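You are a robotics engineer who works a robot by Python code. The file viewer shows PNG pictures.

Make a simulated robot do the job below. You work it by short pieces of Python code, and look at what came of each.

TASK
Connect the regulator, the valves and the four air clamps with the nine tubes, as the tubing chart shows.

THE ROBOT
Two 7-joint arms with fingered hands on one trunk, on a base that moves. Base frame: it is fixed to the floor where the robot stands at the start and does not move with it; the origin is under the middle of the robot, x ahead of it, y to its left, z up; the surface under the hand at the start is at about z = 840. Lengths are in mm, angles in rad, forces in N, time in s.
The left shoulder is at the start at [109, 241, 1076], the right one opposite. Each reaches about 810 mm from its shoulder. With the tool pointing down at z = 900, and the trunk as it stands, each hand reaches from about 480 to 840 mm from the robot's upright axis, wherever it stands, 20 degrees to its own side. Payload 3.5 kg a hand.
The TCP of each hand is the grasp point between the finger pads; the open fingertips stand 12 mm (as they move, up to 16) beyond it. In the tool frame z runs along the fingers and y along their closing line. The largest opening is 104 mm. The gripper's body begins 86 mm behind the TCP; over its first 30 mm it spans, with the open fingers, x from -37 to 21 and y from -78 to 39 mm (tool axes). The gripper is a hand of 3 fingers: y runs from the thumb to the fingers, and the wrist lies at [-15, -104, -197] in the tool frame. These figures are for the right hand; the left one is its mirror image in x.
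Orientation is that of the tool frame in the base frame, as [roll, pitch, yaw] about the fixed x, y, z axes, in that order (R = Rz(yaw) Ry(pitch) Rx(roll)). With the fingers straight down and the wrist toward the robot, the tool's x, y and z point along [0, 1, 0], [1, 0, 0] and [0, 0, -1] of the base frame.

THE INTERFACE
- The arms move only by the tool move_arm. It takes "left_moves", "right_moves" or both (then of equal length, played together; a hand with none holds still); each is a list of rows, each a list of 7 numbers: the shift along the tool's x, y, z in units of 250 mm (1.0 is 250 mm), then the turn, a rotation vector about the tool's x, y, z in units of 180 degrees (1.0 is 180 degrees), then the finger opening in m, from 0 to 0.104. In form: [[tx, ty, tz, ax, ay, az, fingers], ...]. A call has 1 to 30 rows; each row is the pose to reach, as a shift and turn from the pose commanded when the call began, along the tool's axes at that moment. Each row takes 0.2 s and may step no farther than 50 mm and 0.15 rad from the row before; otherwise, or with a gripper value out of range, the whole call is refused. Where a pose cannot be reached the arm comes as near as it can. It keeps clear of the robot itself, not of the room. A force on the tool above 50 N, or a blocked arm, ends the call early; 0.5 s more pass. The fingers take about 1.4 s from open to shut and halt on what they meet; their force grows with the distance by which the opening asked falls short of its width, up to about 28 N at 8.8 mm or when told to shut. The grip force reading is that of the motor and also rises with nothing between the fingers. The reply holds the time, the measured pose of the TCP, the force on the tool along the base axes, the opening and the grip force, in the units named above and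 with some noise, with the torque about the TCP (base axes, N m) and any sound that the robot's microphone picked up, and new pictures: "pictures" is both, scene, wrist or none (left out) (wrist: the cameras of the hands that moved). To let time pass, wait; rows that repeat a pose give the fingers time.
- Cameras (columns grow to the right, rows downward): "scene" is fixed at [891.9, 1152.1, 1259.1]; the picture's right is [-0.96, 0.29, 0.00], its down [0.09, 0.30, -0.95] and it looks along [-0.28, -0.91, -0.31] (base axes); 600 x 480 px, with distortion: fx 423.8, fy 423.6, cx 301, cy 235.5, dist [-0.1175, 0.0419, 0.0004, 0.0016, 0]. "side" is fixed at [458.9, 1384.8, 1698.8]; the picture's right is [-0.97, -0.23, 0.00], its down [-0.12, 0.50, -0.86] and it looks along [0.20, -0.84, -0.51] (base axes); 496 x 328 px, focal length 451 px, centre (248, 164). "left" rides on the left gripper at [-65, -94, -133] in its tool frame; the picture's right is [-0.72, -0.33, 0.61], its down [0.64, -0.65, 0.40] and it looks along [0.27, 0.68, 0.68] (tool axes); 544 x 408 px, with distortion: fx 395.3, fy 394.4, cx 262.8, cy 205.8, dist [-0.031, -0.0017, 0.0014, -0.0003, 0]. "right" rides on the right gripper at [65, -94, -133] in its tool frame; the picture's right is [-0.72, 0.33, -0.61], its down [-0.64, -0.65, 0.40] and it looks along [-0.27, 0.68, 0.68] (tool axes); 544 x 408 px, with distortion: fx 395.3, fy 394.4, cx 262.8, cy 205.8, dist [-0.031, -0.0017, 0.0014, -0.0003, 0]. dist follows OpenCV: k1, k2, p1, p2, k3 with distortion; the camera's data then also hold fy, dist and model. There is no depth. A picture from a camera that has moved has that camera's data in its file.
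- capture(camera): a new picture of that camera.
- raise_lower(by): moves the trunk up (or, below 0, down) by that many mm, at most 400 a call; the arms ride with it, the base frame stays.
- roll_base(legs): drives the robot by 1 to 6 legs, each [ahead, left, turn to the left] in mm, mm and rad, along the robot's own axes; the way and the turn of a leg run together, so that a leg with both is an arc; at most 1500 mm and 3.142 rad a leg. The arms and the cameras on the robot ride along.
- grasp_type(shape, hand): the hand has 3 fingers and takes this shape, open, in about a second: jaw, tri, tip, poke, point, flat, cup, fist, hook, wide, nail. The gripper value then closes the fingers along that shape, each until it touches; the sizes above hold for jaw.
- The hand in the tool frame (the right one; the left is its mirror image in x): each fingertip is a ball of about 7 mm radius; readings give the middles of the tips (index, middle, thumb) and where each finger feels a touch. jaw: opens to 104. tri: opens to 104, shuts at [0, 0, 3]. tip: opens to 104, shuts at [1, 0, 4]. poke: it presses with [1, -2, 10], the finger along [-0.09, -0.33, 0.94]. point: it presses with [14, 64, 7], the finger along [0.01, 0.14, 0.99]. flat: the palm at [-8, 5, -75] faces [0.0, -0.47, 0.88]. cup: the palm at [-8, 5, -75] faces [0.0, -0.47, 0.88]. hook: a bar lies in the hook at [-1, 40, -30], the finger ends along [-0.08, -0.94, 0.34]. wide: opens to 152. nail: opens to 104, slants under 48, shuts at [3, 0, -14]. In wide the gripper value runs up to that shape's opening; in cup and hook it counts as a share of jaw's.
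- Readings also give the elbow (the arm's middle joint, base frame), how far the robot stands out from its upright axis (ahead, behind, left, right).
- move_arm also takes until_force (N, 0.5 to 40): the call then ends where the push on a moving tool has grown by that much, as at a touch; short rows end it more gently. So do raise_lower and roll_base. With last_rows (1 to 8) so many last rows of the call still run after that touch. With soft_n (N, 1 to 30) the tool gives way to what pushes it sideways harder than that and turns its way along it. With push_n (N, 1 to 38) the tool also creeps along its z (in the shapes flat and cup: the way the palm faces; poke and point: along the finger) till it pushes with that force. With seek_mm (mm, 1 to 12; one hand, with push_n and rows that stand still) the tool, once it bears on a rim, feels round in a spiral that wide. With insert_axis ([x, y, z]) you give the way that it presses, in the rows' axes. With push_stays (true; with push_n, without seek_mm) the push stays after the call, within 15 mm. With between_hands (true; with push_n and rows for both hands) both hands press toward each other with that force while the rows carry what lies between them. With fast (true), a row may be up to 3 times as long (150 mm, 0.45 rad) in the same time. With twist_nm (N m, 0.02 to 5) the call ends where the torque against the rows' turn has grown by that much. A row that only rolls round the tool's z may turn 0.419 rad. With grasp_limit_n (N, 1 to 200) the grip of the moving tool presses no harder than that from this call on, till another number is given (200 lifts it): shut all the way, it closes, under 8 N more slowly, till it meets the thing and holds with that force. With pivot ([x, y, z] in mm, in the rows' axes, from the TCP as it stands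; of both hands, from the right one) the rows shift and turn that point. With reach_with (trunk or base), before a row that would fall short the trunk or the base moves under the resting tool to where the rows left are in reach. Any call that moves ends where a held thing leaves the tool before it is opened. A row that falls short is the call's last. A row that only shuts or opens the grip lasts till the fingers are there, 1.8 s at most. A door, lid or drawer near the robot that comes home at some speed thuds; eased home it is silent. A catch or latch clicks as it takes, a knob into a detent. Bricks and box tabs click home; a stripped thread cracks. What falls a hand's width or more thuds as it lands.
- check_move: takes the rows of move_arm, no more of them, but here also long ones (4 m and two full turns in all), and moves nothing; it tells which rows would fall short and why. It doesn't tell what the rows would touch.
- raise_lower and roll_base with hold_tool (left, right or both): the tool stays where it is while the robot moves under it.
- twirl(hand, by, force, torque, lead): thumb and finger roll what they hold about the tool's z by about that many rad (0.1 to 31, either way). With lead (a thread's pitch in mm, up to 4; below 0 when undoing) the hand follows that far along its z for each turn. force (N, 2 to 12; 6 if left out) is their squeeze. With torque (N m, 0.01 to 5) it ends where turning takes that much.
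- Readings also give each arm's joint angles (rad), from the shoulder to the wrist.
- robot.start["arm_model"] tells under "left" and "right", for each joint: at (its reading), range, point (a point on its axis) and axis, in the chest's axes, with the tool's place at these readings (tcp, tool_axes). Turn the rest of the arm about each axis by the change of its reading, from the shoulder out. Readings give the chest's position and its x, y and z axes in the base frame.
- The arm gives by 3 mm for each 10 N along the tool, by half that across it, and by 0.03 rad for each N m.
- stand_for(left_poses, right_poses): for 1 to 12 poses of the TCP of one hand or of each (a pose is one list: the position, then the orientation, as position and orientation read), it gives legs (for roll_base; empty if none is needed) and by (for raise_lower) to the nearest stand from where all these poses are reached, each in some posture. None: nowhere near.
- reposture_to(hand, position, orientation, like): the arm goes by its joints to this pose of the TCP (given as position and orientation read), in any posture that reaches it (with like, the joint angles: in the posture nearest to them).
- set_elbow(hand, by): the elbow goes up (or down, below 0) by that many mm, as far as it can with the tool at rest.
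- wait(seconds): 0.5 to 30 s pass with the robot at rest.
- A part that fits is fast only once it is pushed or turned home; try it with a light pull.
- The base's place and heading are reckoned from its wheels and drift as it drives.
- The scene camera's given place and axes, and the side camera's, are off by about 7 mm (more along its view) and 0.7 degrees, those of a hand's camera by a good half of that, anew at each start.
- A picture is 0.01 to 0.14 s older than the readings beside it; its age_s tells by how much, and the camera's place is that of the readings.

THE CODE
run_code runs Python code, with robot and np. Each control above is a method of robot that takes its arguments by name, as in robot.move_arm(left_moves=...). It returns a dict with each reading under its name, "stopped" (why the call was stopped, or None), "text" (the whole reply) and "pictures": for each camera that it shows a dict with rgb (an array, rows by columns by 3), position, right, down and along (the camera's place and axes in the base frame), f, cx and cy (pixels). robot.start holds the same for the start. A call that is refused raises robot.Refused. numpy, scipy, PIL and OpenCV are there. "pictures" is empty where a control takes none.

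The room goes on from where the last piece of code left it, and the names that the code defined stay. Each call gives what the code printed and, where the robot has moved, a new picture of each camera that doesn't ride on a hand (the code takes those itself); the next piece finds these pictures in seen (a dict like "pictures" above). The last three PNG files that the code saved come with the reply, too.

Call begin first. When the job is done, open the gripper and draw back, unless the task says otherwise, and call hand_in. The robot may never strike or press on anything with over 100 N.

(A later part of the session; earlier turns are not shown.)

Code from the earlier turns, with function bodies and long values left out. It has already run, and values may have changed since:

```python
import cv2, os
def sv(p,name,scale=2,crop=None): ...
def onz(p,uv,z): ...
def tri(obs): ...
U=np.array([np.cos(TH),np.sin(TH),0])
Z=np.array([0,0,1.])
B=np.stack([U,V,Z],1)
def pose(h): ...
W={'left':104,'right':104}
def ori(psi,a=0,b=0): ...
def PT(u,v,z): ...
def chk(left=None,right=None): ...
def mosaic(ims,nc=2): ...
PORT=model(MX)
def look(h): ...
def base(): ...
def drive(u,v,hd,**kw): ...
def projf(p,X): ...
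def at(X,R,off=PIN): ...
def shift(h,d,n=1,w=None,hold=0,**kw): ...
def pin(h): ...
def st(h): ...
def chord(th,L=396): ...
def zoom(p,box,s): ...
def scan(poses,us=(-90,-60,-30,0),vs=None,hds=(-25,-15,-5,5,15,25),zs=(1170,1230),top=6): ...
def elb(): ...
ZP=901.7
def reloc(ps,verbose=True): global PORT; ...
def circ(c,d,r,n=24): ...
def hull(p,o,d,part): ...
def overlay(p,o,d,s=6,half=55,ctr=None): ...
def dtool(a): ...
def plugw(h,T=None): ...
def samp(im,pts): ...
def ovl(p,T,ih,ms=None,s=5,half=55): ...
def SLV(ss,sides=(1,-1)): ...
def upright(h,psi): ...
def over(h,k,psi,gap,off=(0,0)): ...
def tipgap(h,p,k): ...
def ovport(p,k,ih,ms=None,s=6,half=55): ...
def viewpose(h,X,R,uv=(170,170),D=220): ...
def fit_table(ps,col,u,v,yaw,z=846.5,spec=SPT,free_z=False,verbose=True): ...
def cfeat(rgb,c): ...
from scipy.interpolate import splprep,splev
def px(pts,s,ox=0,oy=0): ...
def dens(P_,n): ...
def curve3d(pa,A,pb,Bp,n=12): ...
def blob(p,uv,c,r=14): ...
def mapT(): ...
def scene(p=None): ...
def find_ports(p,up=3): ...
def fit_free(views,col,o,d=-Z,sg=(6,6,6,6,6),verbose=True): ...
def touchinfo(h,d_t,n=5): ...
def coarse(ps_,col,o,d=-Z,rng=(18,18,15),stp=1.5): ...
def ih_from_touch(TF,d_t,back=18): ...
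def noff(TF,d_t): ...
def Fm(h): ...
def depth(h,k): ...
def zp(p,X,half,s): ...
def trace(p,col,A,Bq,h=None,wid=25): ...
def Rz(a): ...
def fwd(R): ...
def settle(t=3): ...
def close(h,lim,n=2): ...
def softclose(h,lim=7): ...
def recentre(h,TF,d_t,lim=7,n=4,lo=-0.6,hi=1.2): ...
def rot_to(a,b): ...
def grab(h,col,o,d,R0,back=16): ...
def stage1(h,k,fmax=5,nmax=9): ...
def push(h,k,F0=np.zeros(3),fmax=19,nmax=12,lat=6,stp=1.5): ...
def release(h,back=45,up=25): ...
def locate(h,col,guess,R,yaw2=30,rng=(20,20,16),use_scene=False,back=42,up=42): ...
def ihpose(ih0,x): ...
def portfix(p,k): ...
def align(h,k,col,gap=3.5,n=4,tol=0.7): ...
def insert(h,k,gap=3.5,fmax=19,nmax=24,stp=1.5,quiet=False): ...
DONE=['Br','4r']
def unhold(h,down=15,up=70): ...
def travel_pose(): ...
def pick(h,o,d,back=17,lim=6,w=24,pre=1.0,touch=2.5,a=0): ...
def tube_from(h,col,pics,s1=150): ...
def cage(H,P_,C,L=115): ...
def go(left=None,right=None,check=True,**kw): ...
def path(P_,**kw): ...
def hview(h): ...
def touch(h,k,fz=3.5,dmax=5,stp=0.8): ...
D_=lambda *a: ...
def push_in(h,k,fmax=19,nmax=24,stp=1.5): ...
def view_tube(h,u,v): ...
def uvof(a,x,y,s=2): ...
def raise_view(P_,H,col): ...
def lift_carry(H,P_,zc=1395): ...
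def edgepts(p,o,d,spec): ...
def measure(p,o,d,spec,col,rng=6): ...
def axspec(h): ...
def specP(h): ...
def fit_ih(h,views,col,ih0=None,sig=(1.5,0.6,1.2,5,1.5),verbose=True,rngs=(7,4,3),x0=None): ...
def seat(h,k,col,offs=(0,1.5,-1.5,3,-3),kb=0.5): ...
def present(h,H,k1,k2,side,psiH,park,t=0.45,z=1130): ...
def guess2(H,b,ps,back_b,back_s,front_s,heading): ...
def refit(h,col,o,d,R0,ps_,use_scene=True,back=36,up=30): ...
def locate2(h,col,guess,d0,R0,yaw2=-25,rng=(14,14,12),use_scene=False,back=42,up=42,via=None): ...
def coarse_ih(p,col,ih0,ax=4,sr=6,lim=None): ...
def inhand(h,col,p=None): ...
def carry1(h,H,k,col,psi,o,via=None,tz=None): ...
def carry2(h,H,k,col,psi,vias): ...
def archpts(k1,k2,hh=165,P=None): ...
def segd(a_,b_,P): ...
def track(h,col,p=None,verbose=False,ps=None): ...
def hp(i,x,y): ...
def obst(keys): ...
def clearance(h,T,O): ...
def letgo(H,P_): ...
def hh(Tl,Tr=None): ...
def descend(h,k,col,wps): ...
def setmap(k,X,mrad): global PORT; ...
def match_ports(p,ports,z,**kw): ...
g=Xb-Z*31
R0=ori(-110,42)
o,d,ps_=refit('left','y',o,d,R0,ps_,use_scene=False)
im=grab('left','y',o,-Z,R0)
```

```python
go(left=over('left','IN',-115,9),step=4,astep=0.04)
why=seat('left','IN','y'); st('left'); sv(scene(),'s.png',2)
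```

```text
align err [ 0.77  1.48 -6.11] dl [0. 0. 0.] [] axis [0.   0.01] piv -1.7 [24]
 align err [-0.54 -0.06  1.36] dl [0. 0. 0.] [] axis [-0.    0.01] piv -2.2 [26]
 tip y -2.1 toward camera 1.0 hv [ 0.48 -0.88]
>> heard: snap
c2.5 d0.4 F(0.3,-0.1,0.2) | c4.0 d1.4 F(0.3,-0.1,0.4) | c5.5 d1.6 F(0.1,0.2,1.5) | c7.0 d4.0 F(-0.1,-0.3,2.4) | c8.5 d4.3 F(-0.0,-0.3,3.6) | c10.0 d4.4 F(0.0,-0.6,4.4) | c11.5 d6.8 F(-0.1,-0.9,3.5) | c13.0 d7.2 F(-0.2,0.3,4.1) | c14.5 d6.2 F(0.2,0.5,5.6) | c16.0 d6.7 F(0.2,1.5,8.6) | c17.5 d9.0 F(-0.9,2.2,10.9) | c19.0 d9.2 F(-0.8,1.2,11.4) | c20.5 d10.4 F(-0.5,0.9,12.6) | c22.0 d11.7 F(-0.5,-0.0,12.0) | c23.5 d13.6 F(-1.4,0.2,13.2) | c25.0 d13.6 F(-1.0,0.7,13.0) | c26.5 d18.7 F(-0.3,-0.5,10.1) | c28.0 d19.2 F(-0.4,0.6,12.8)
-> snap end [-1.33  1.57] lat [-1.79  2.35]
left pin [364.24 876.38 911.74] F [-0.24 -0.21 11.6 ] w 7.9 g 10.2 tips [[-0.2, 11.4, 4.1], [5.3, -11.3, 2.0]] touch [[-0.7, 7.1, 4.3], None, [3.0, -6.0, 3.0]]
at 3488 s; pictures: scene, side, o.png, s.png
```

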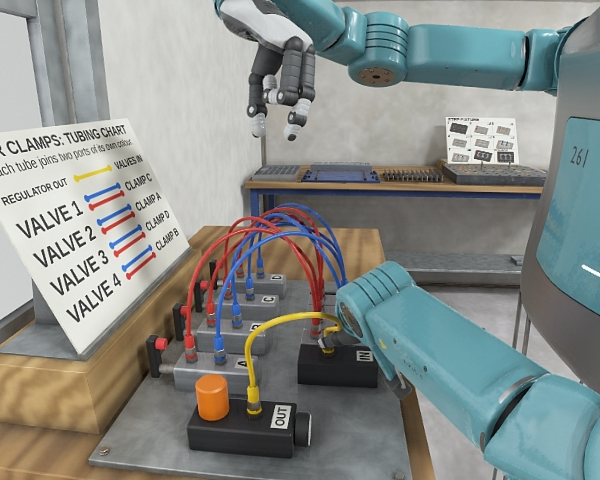

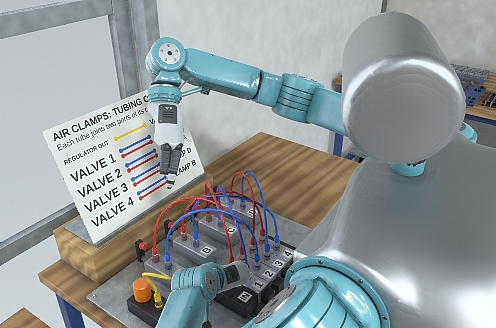

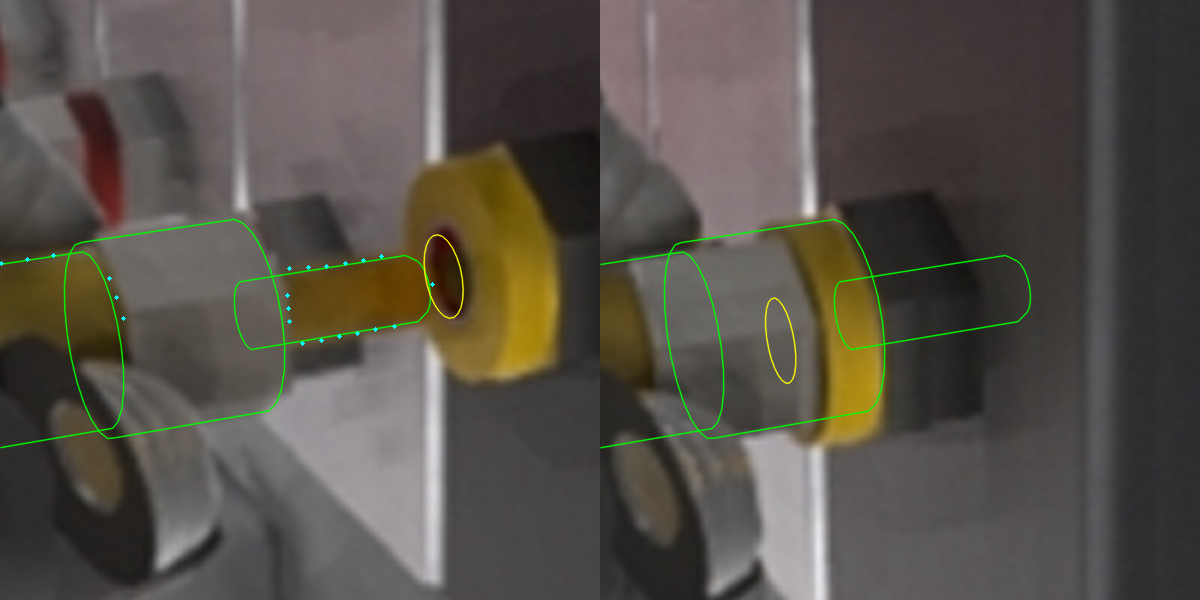

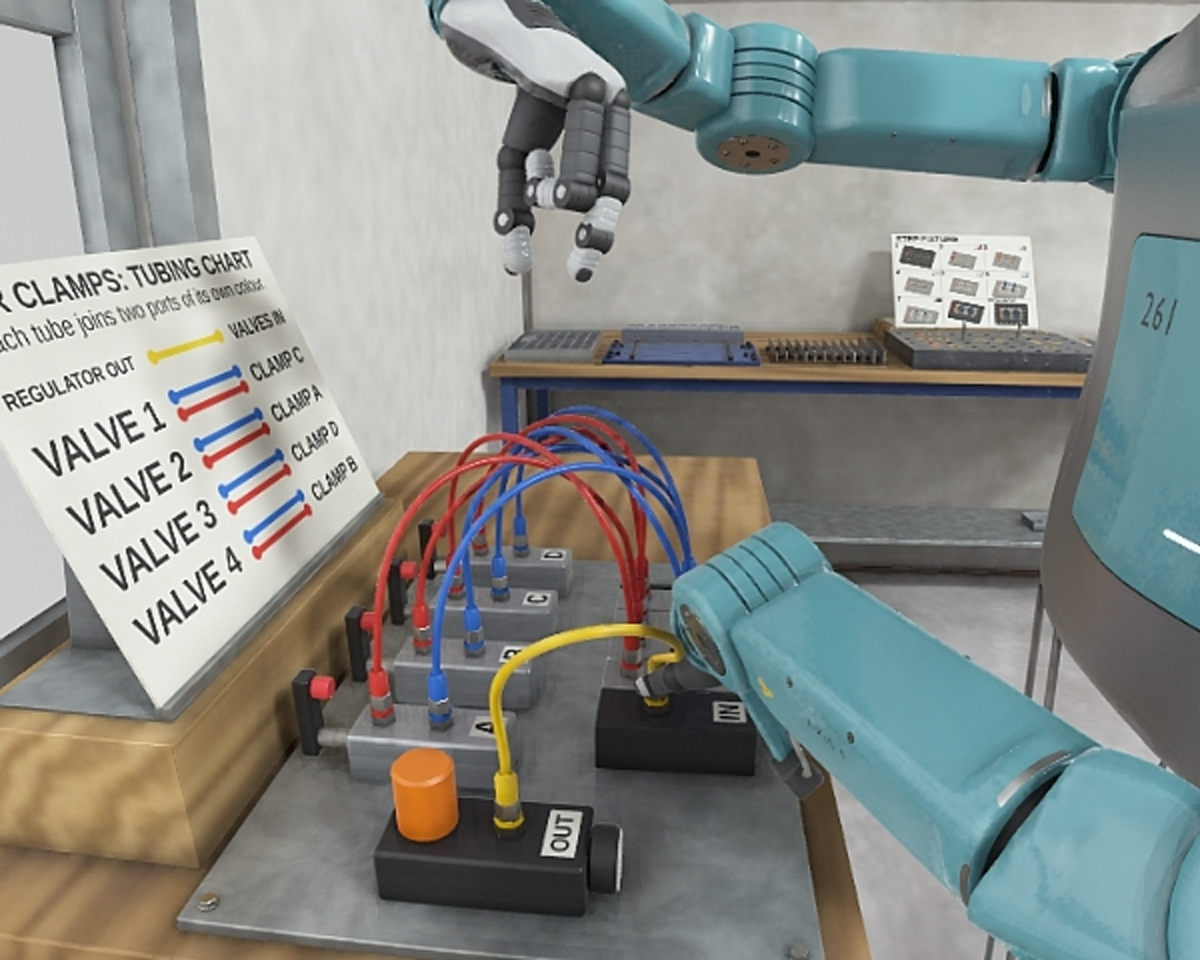

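```python
DONE.append('IN')
shift('left',Z*7,n=2,hold=1); st('left')
T=at(PT(420,930,1130),ori(110,-15)); print(chk(right=T).split('\n')[0], hh(pose('left'),T), clearance('right',T,obst(['1b','1r'])))
T=at(PT(410,900,1170),ori(110,0)); go(right=T,step=10,until_force=3); settle(1)
b=look('right'); sv(b,'h.png',2); sv(look('left'),'o.png',1.5)
```

```text
left pin [363.3  876.57 912.51] F [ 0.25 -0.33  2.6 ] w 7.9 g 9.9 tips [[-0.2, 11.4, 4.1], [3.4, -11.3, 2.1]] touch [[0.3, 6.3, 4.6], None, [1.5, -5.6, 3.1]]
every row is in reach (109, 3, 0) (123, 'thumb', '1b')
right off by 3.4 0.001
at 3495 s; pictures: scene, side, h.png, o.png
```

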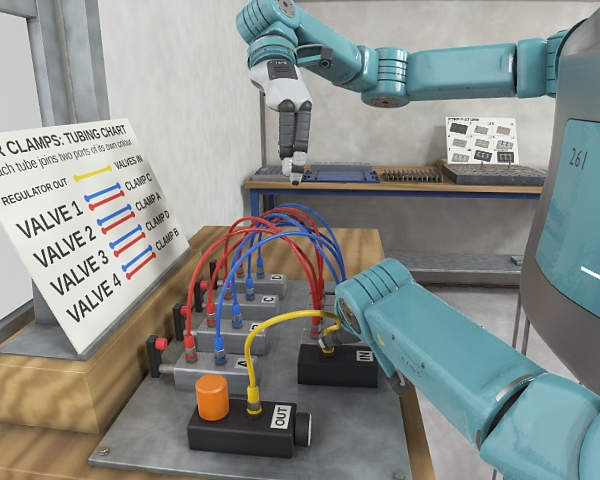

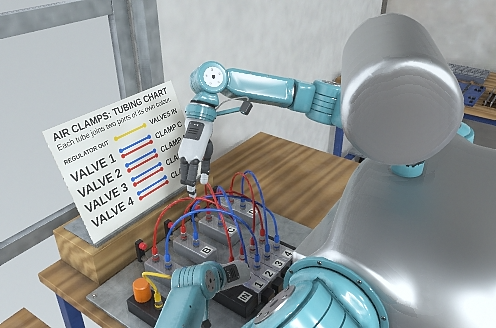

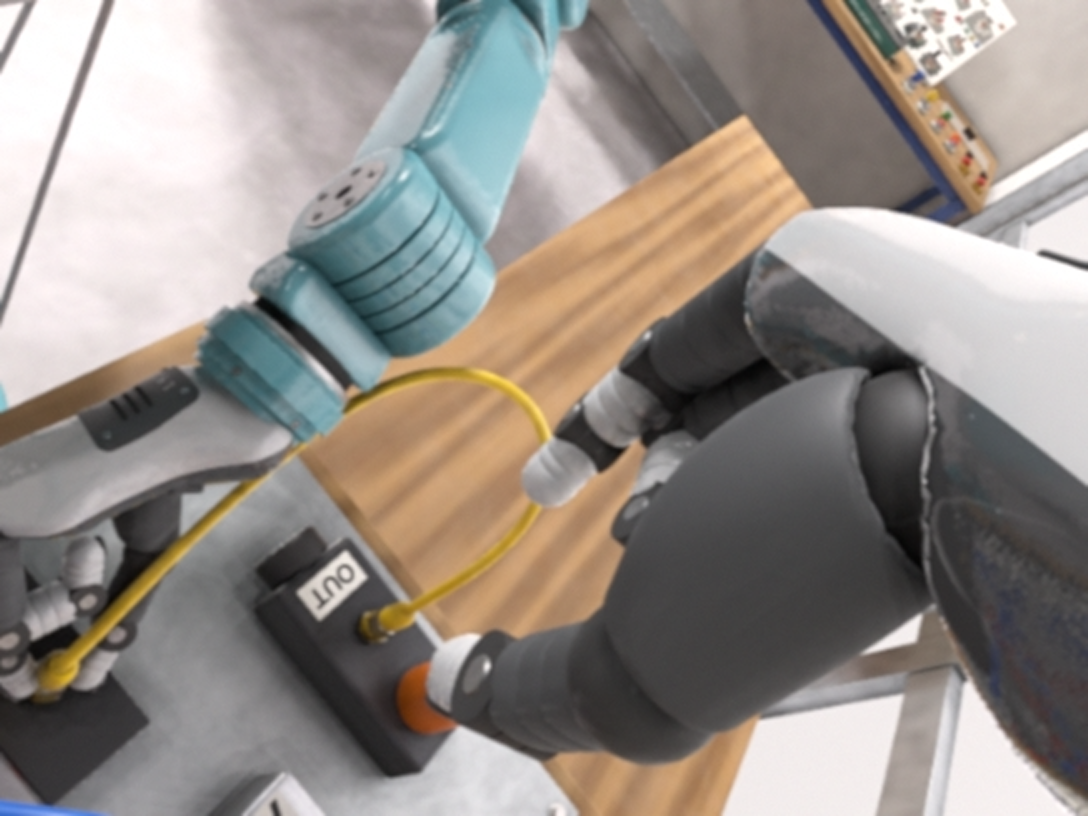

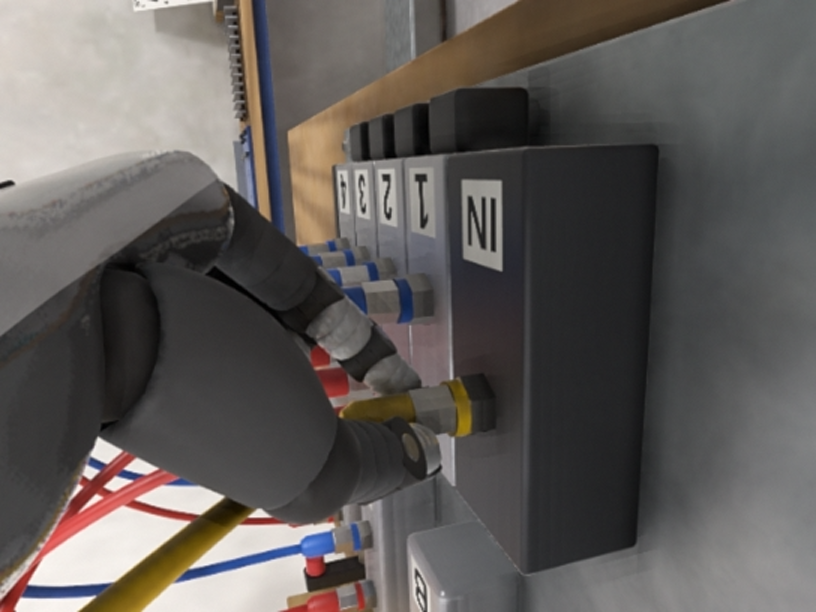

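```python
shift('left',Z*2,n=1,hold=1); shift('left',[0,0,0],w=26,hold=1)
f=fwd(pose('left')[1]); r=shift('left',-f*18+Z*8,n=4,until_force=4); st('left')
T=at(B@pin('left')-U*45+Z*12,pose('left')[1]); print(chk(left=T).split('\n')[0])
go(left=T,step=5,until_force=3); settle(2); st('left')
b=look('right'); sv(b,'h.png',2); sv(look('left'),'o.png',1.5); sv(scene(),'s.png',2)
```

```text
left pin [347.86 885.1  925.02] F [ 0.1 -0.5 -0.7] w 26.1 g 0.1 tips [[0.1, 19.9, 3.9], [0.0, -20.8, 2.9]] touch None
every row is in reach
left pin [302.73 887.19 937.32] F [ 0.33  0.25 -1.7 ] w 26.1 g 0.0 tips [[0.1, 19.9, 3.9], [0.0, -20.8, 2.9]] touch None
at 3503 s; pictures: scene, side, h.png, o.png, s.png
```

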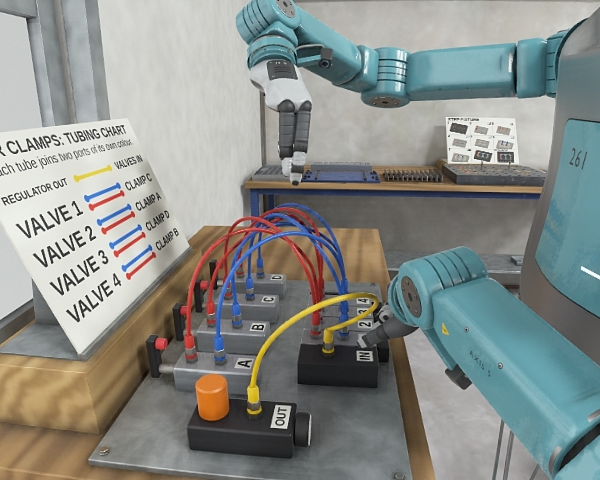

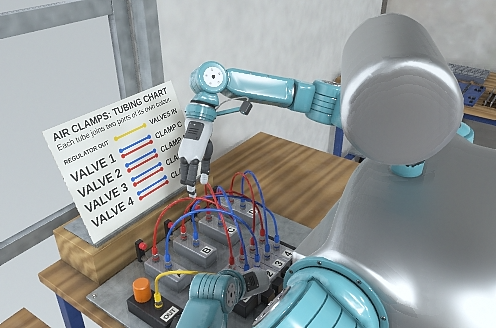

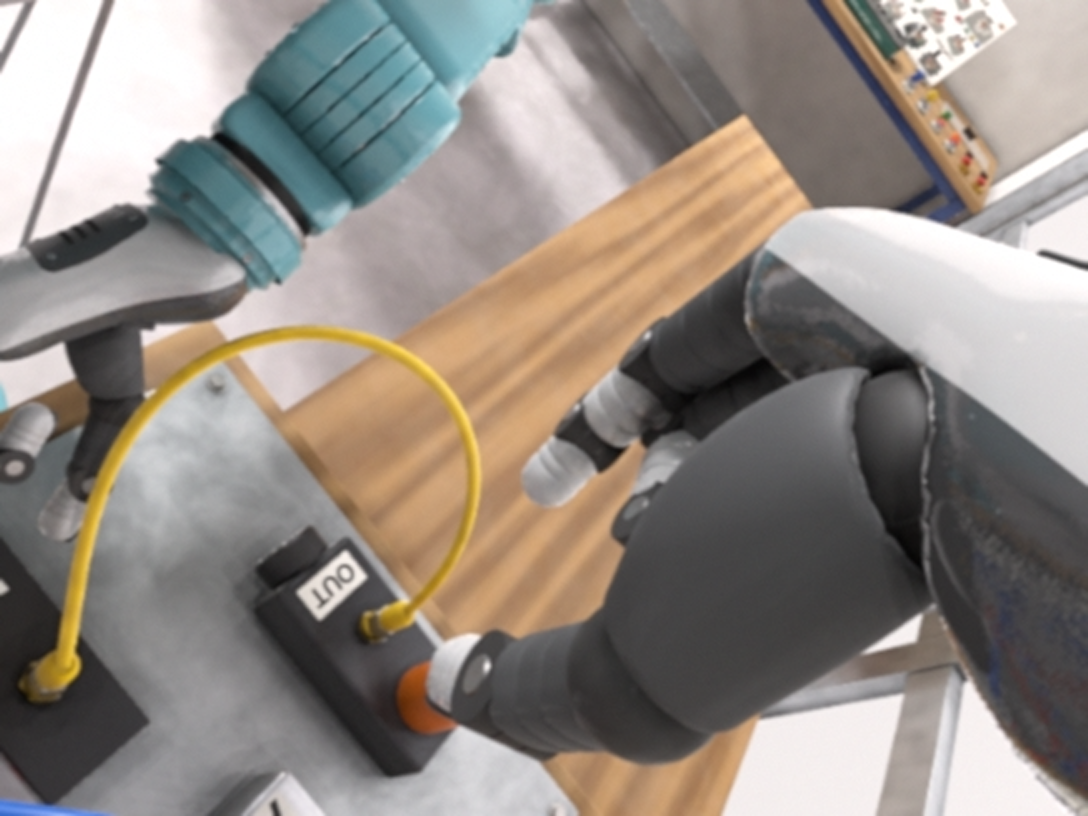

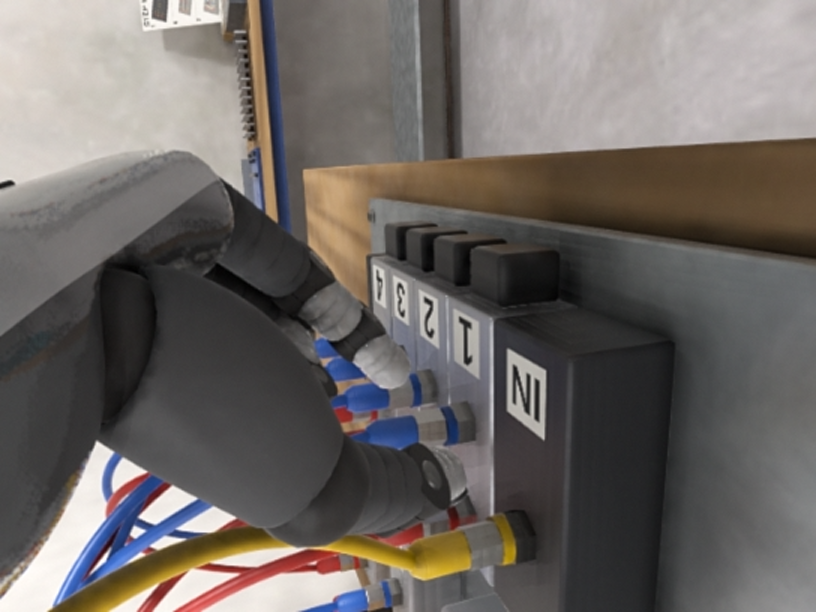

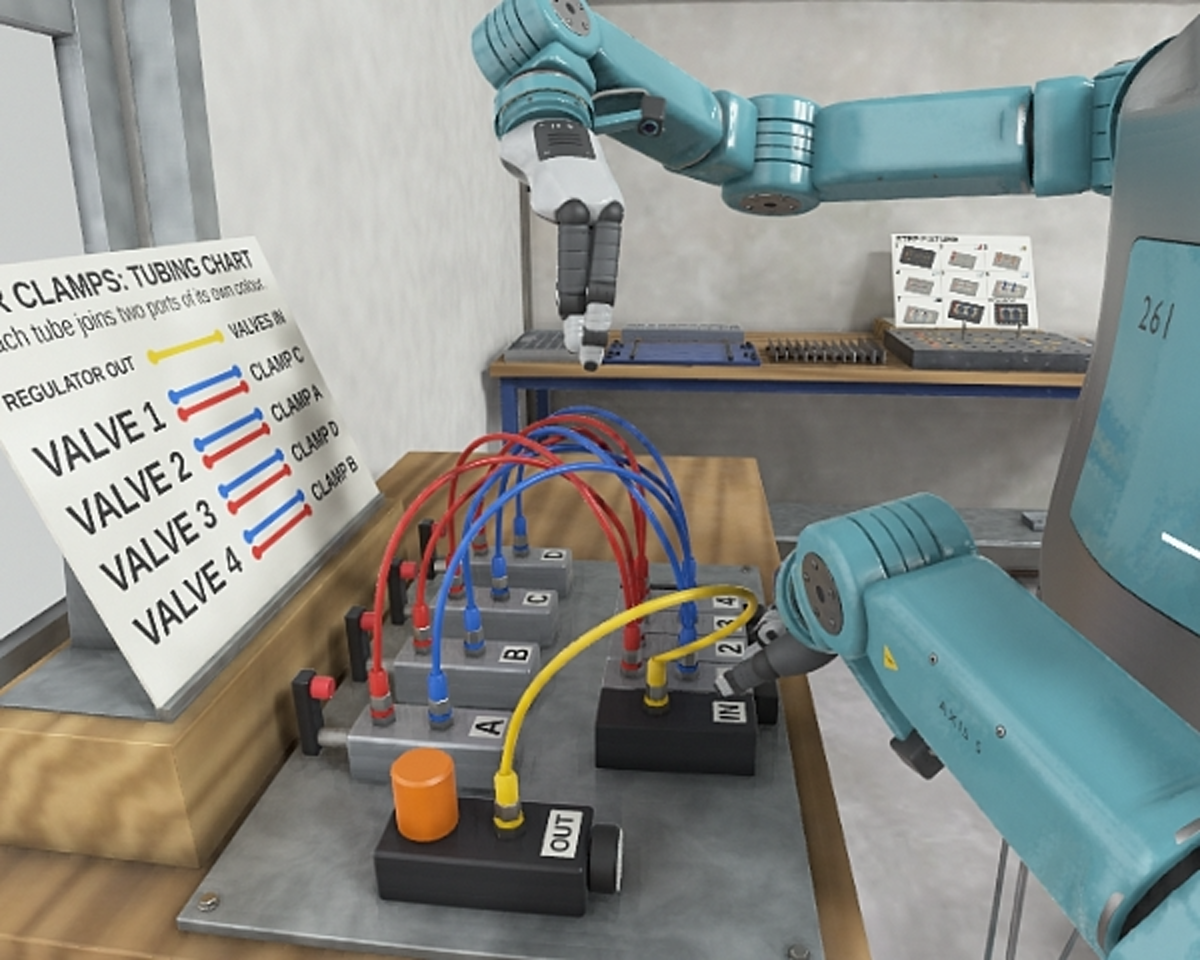

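```python
u0,v0,hd=base(); drive(u0-90,v0-8,hd)
X=pin('left'); print(X)
go(left=at(PT(X[0]+5,X[1]+5,1020),ori(-100,35)),step=12,until_force=3)
go(left=at(PT(X[0]+25,X[1]+110,1130),ori(-90,20)),step=15,until_force=3)
settle(3); st('left'); st('right')
a=look('left'); b=look('right'); ps=scene()
sv(mosaic([a,b]),'h.png',1.5); sv(ps,'s.png',2)
```

```text
base [-142.3  928.2    5. ]
[215.11 880.25 935.61]
left pin [ 241.29  989.15 1131.91] F [-0.95 -0.07  0.  ] w 26.1 g 0.0 tips [[0.1, 19.9, 3.9], [0.0, -20.8, 2.9]] touch None
right pin [ 321.93  894.92 1167.8 ] F [-0.37  1.15  0.2 ] w 38.8 g 0.1 tips [[0.1, 26.8, 3.7], [-0.1, -28.3, 3.0]] touch None
at 3519 s; pictures: scene, side, h.png, s.png
```

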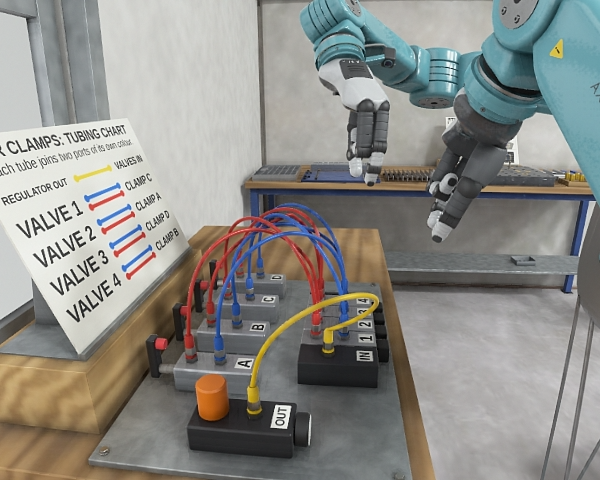

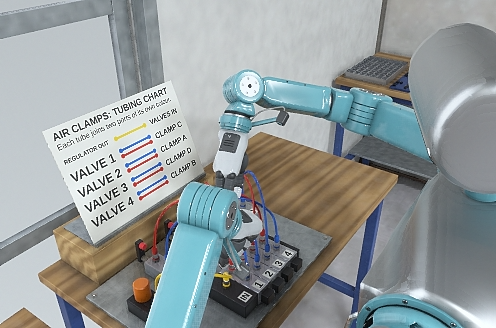

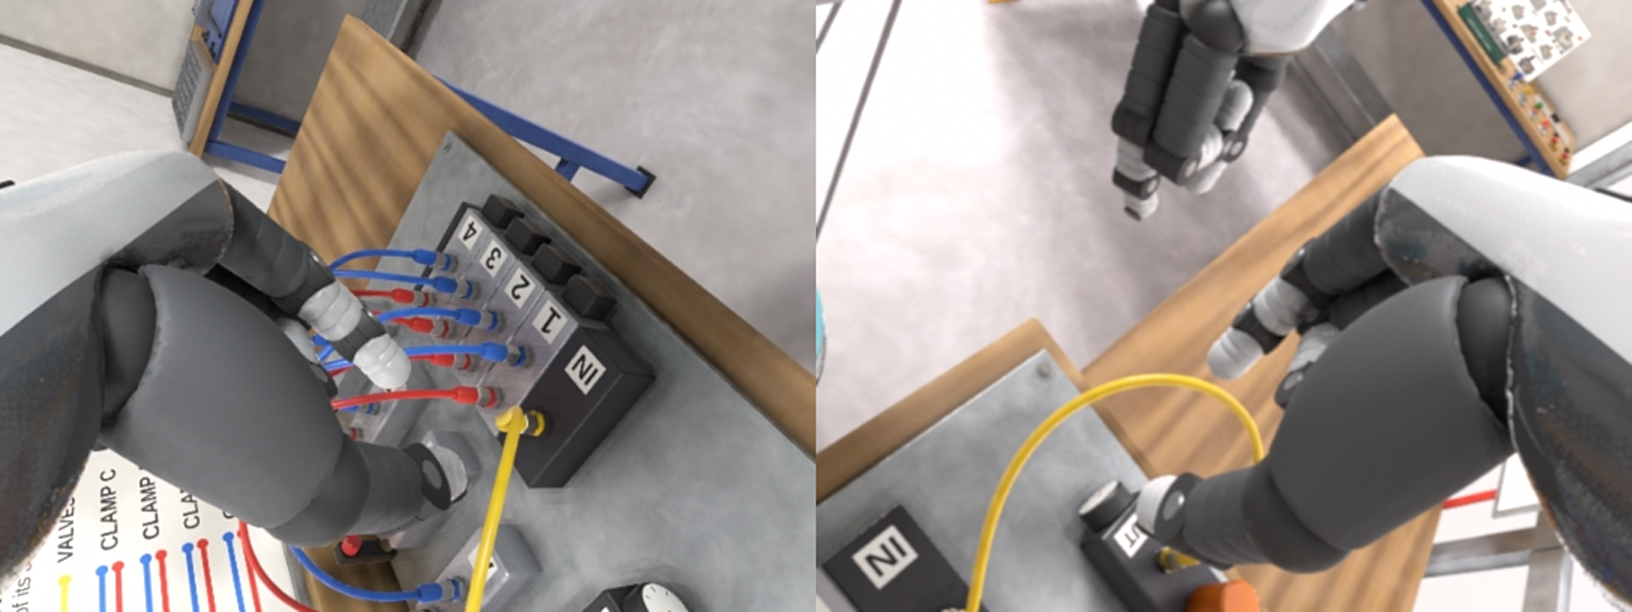

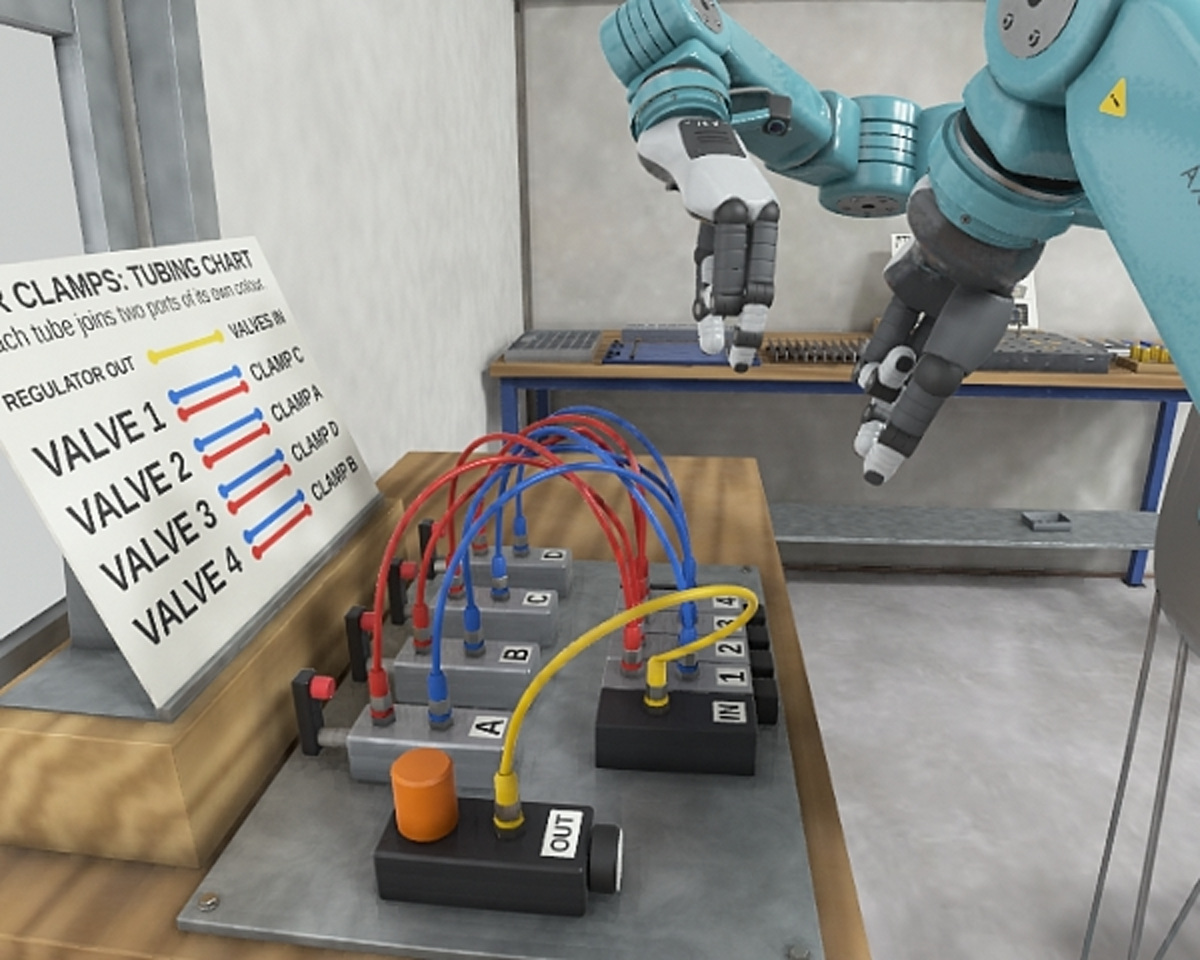

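```python
setmap('IN',PORT['IN']+D_(2.5,1.5,0)*0,62)
pr=px([(975,600),(980,550),(1000,485),(1022,450),(1050,425),(1080,402),(1110,388),(1160,381),(1190,384),(1215,393),(1240,411),(1256,435)],1.5,816)
sc_pts=px([(660,660),(700,647),(735,625),(750,610),(753,598),(735,589),(690,593),(640,610),(590,637),(545,675),(515,725),(507,775)],2)
tck,_=splprep(np.array(sc_pts).T,s=0); dd=np.array(splev(np.linspace(0,1,300),tck)).T
Mid=(PORT['IN']+PORT['OUT'])/2+Z*32; ch=(PORT['OUT']-PORT['IN']); ch/=np.linalg.norm(ch); nn=np.cross(Z,ch)
for q in pr:
    c=[tri([(b,q),(ps,s_)]) for s_ in dd]; e=np.array([sum(x[1]) for x in c])
    js=[j for j in range(1,299) if e[j]<=e[j-1] and e[j]<=e[j+1] and e[j]<6]
    print(q,[(j,(B.T@c[j][0]).round(0).tolist(),np.round([(c[j][0]-Mid)@ch,(c[j][0]-Mid)@nn,(c[j][0]-Mid)@Z]).tolist()) for j in js])
```

```text
[105.83 399.83] [(3, [358.0, 884.0, 938.0], [-77.0, 10.0, 5.0]), (126, [349.0, 872.0, 984.0], [-92.0, 12.0, 50.0])]
[109.17 366.5 ] [(24, [335.0, 896.0, 955.0], [-77.0, 35.0, 21.0]), (108, [331.0, 882.0, 996.0], [-91.0, 33.0, 62.0])]
[122.5  323.17] [(50, [312.0, 913.0, 983.0], [-72.0, 64.0, 49.0]), (90, [311.0, 903.0, 1008.0], [-82.0, 61.0, 74.0])]
[137.17 299.83] [(62, [303.0, 927.0, 999.0], [-64.0, 78.0, 65.0]), (83, [303.0, 919.0, 1014.0], [-71.0, 75.0, 80.0])]
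[155.83 283.17] [(66, [301.0, 942.0, 1010.0], [-52.0, 87.0, 77.0]), (80, [301.0, 936.0, 1021.0], [-57.0, 85.0, 87.0])]
[175.83 267.83] [(69, [300.0, 958.0, 1022.0], [-38.0, 95.0, 88.0]), (78, [300.0, 954.0, 1028.0], [-42.0, 94.0, 94.0])]
[195.83 258.5 ] [(64, [303.0, 976.0, 1026.0], [-21.0, 101.0, 92.0]), (82, [303.0, 968.0, 1037.0], [-28.0, 98.0, 103.0])]
[229.17 253.83] [(43, [317.0, 1006.0, 1029.0], [12.0, 103.0, 95.0]), (94, [315.0, 989.0, 1049.0], [-4.0, 96.0, 116.0])]
[249.17 255.83] [(24, [330.0, 1024.0, 1029.0], [34.0, 99.0, 95.0]), (108, [326.0, 1002.0, 1054.0], [13.0, 92.0, 120.0])]
[265.83 261.83] [(4, [344.0, 1037.0, 1029.0], [52.0, 92.0, 95.0]), (126, [339.0, 1013.0, 1054.0], [29.0, 86.0, 121.0])]
[282.5  273.83] [(151, [358.0, 1024.0, 1051.0], [48.0, 74.0, 117.0])]
[293.17 289.83] [(179, [378.0, 1032.0, 1042.0], [64.0, 61.0, 109.0])]
at 3519 s; pictures: none, as the robot has not moved
```

```python
ap=Mid+ch*10+nn*93+Z*119; print(B.T@ap)
W['left']=40; Rg=ori(-35,0)
go(right=at(PT(290,780,1200),ori(85,0)),step=15,until_force=3)
T=at(ap+Z*45,Rg); print(chk(left=T).split('\n')[0])
go(left=at(ap+Z*80-U*25,Rg),step=12,astep=0.07,until_force=3)
go(left=T,step=10,until_force=3); settle(1)
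a=look('left'); ps=scene()
ims=[]
for p in (a,ps):
    im=cv2.resize(p['rgb'].astype(np.uint8),None,fx=1.5,fy=1.5,interpolation=cv2.INTER_CUBIC)
    for q in projf(p,np.array([ap,ap+ch*15-nn*4,ap-ch*15+nn*3-Z*4,PORT['IN'],PORT['OUT']])): cv2.circle(im,(int(q[0]*1.5+.25),int(q[1]*1.5+.25)),3,(0,255,0),-1)
    ims.append(im)
sv(np.hstack([ims[0],ims[1][100:712,:]]),'o.png',1)
```

```text
[ 324.21  999.59 1052.72]
every row is in reach
at 3532 s; pictures: scene, side, o.png
```

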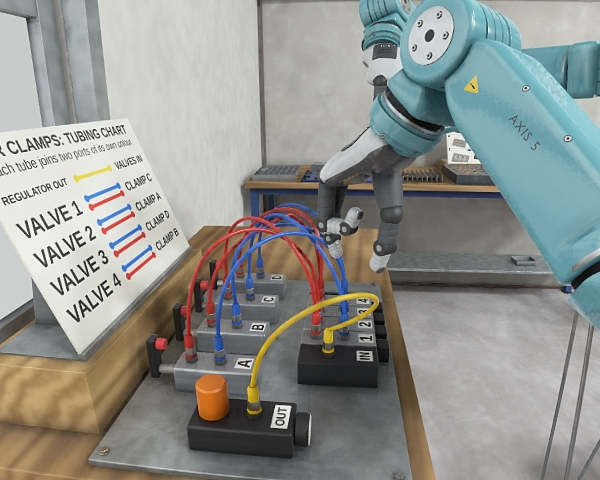

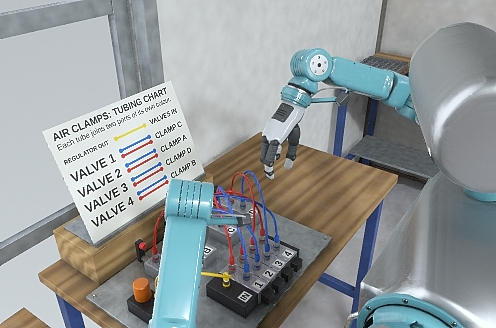

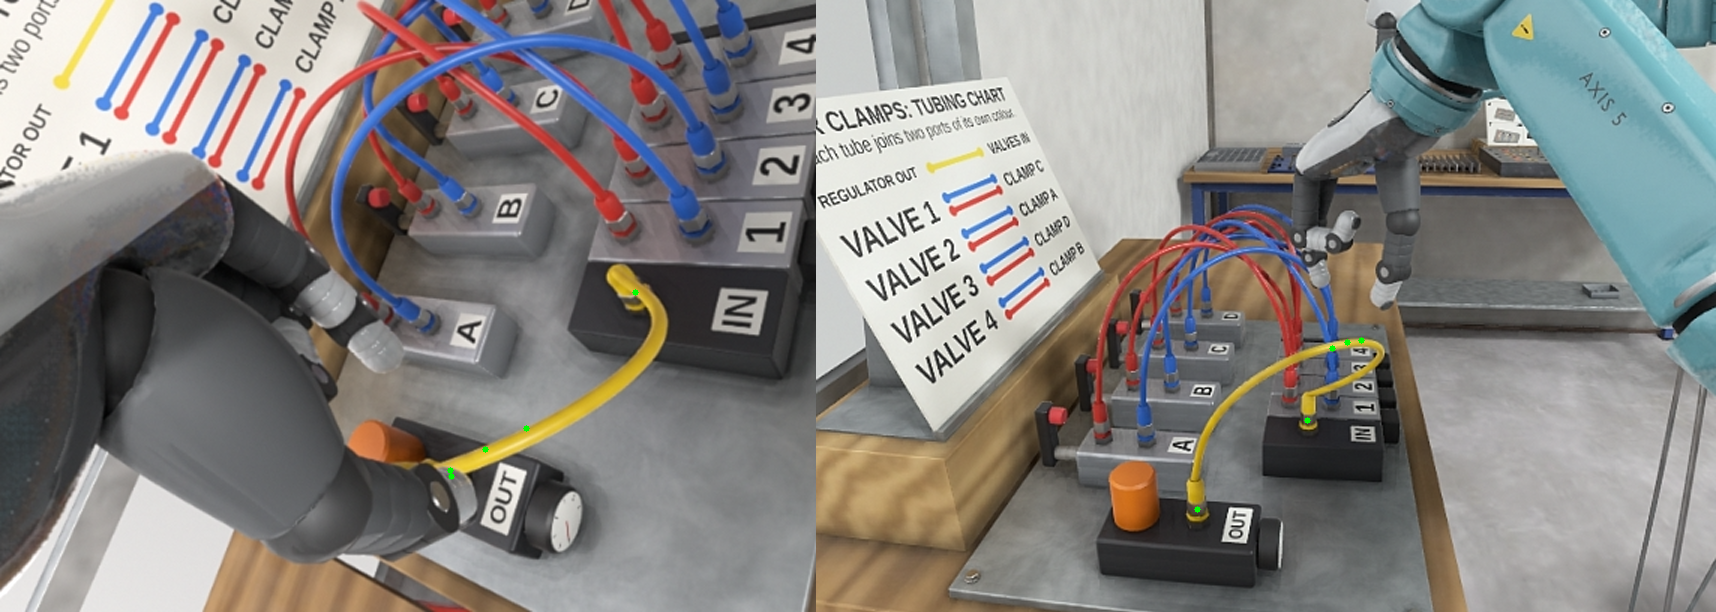

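```python
go(left=at(ap-Z*14,Rg),step=8,until_force=3)
shift('left',[0,0,0],w=16,hold=1)
print(chk(left=at(Mid+Z*142,ori(-28,0))).split('\n')[0])
ims=[zoom(scene(),(180,180,420,440),2)]
for th in (28,18,8,0):
    rr=151+(38-th)*0.1; X=Mid+ch*(10-(38-th)*0.3)+nn*rr*np.sin(np.radians(th))+Z*(rr*np.cos(np.radians(th))-14)
    r=go(left=at(X,ori(-28-th*0.18,0)),step=5,until_force=2.5)
    if r['stopped']: break
    if th in (18,0): ims.append(zoom(scene(),(180,180,420,440),2))
st('left'); sv(np.hstack(ims),'o.png',1); sv(look('left'),'h.png',1.5)
```

```text
every row is in reach
left pin [ 402.12  948.62 1073.8 ] F [0.  0.  0.2] w 14.4 g 0.1 tips [[-1.3, 14.4, 4.2], [-0.6, -16.6, 2.9]] touch None
at 3543 s; pictures: scene, side, o.png, h.png
```

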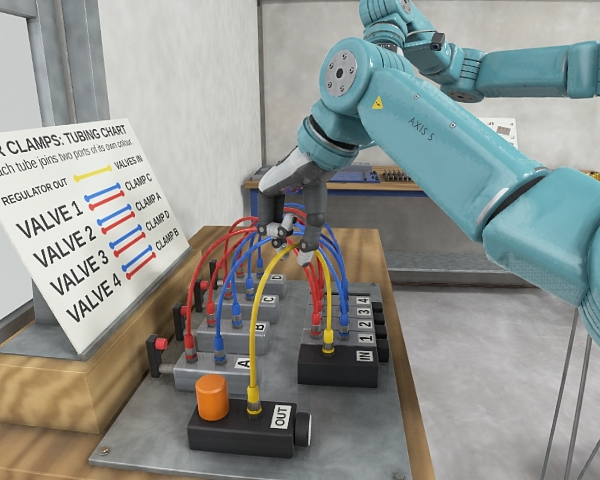

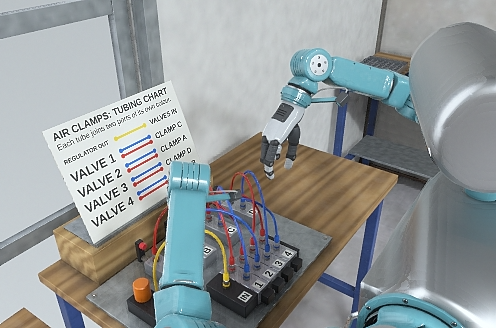

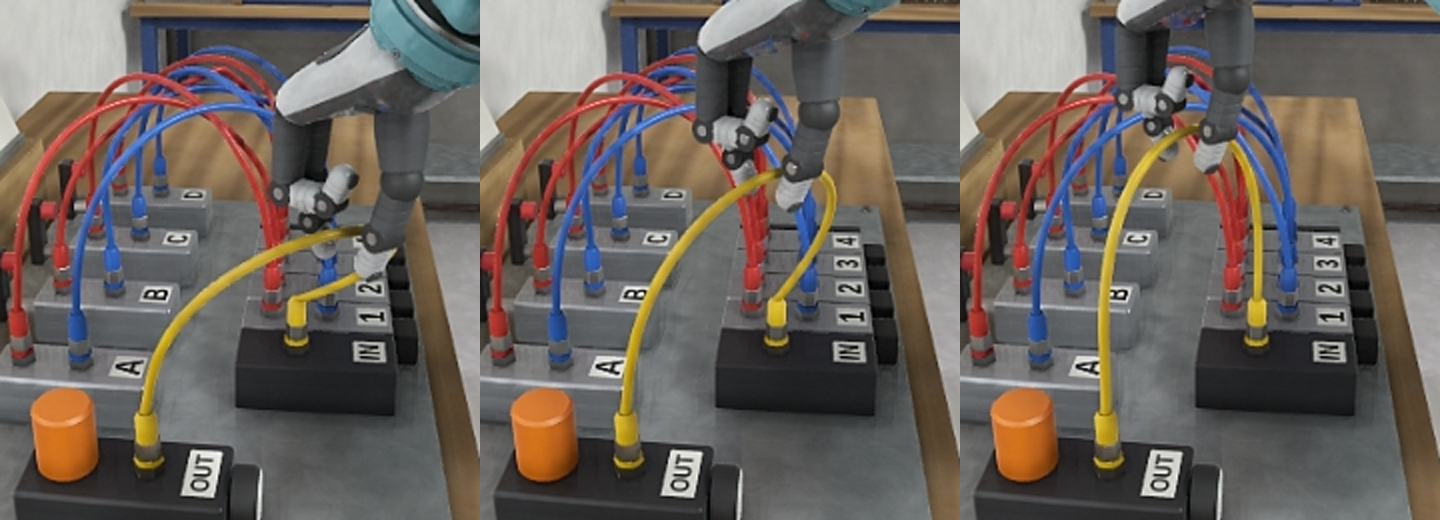

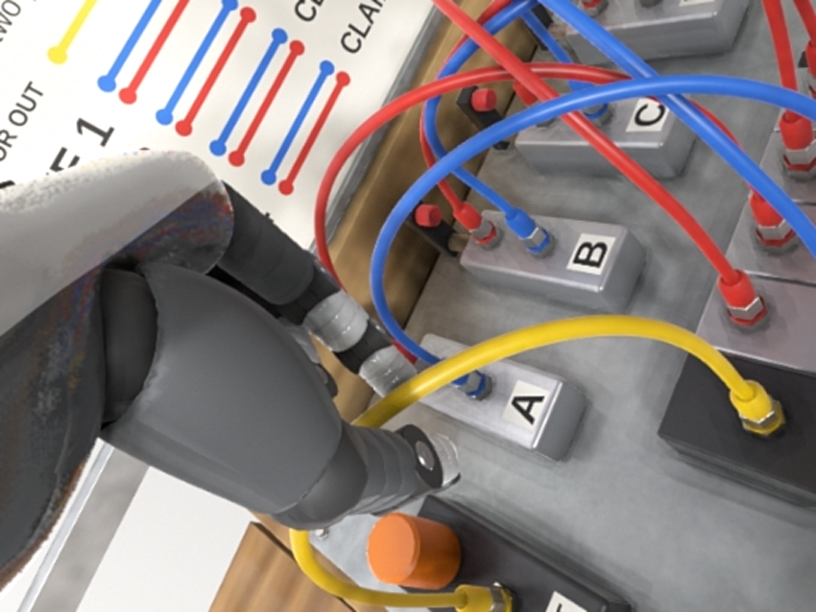

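```python
shift('left',-nn*6,n=2,hold=1)
shift('left',[0,0,0],w=50,hold=1); ims=[]
for i in range(3):
    settle(2); ims.append(zoom(scene(),(180,180,420,440),2))
sv(np.hstack(ims),'o.png',1); sv(look('left'),'h.png',1.5); st('left')
```

```text
left pin [ 407.76  945.21 1074.4 ] F [-0.48  0.12 -0.4 ] w 47.4 g 0.1 tips [[0.1, 31.7, 4.3], [-0.1, -33.5, 2.9]] touch None
at 3551 s; pictures: scene, side, o.png, h.png
```

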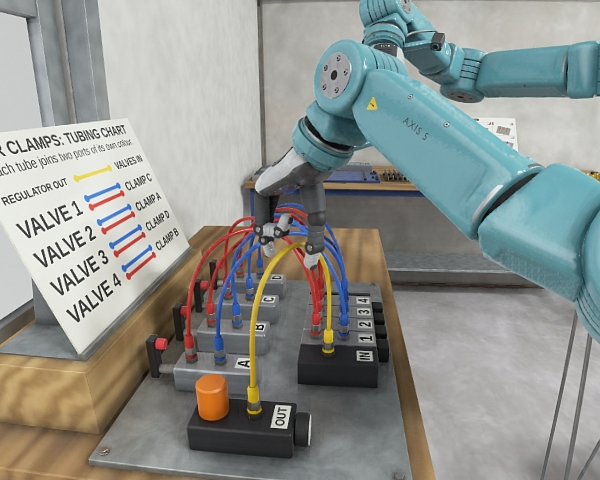

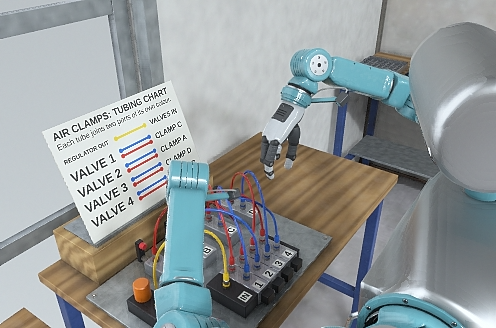

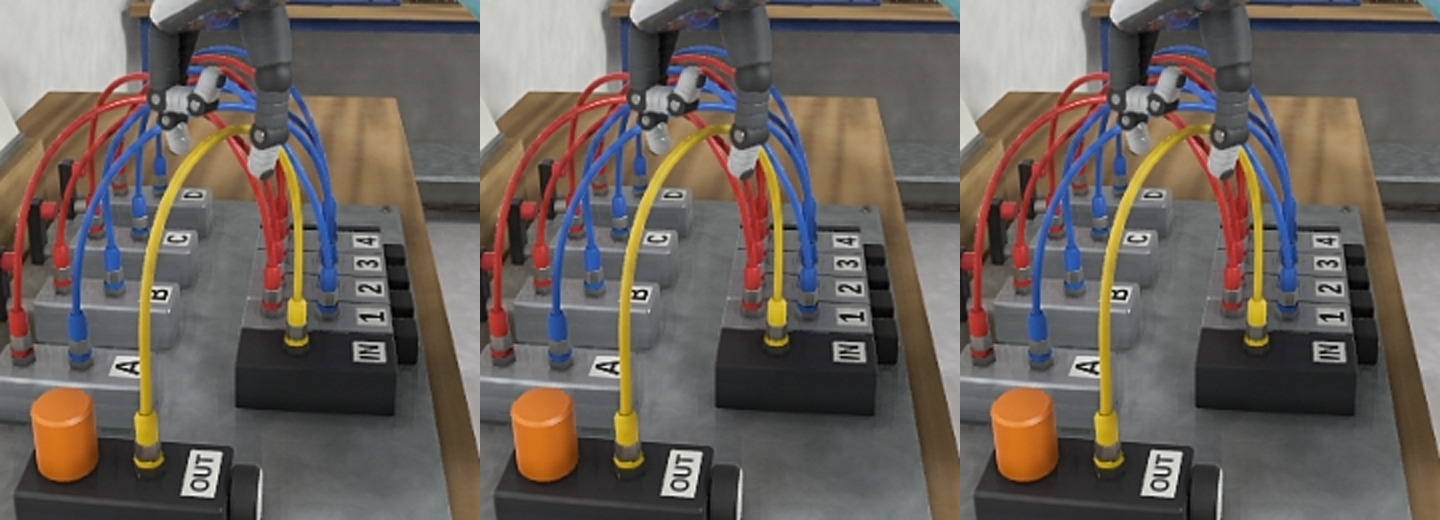

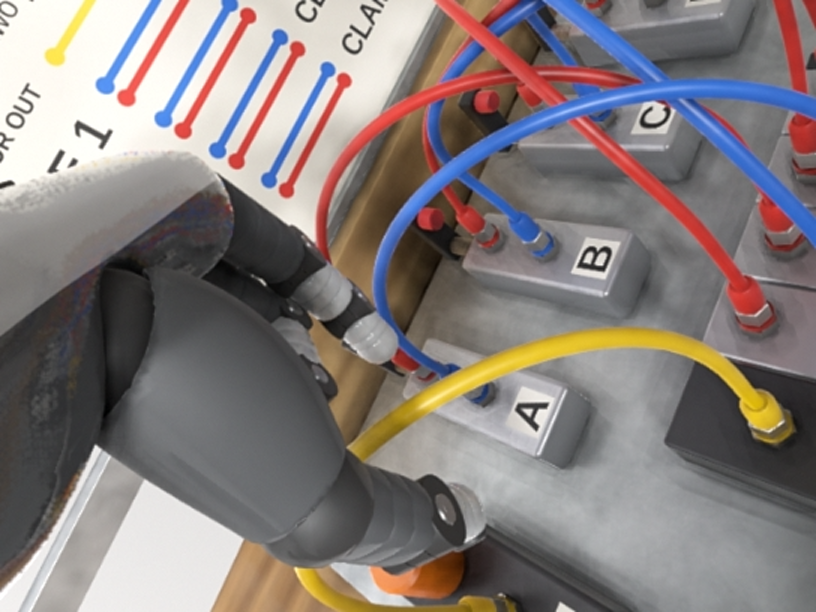

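```python
shift('left',Z*80,n=10,until_force=2.5); W['left']=40
pics=[]
go(left=at(PT(330,1060,1160),ori(-70,15)),step=15,astep=0.07,until_force=3)
for X,psi,al in [((275,960,1040),-92,42),((400,1100,1120),-95,30)]:
    T=at(PT(*X),ori(psi,al)); t=chk(left=T).split('\n')[0]; print(X,t)
T=at(PT(290,1010,1100),ori(-85,35)); go(left=T,step=12,astep=0.07,until_force=3)
go(left=at(PT(285,930,1010),ori(-92,42)),step=10,astep=0.07,until_force=3); settle(1)
a=look('left'); sv(a,'h.png',2.4); sv(zoom(scene(),(140,190,400,440),4),'s.png',1)
```

```text
(275, 960, 1040) every row is in reach
(400, 1100, 1120) every row is in reach
at 3572 s; pictures: scene, side, h.png, s.png
```

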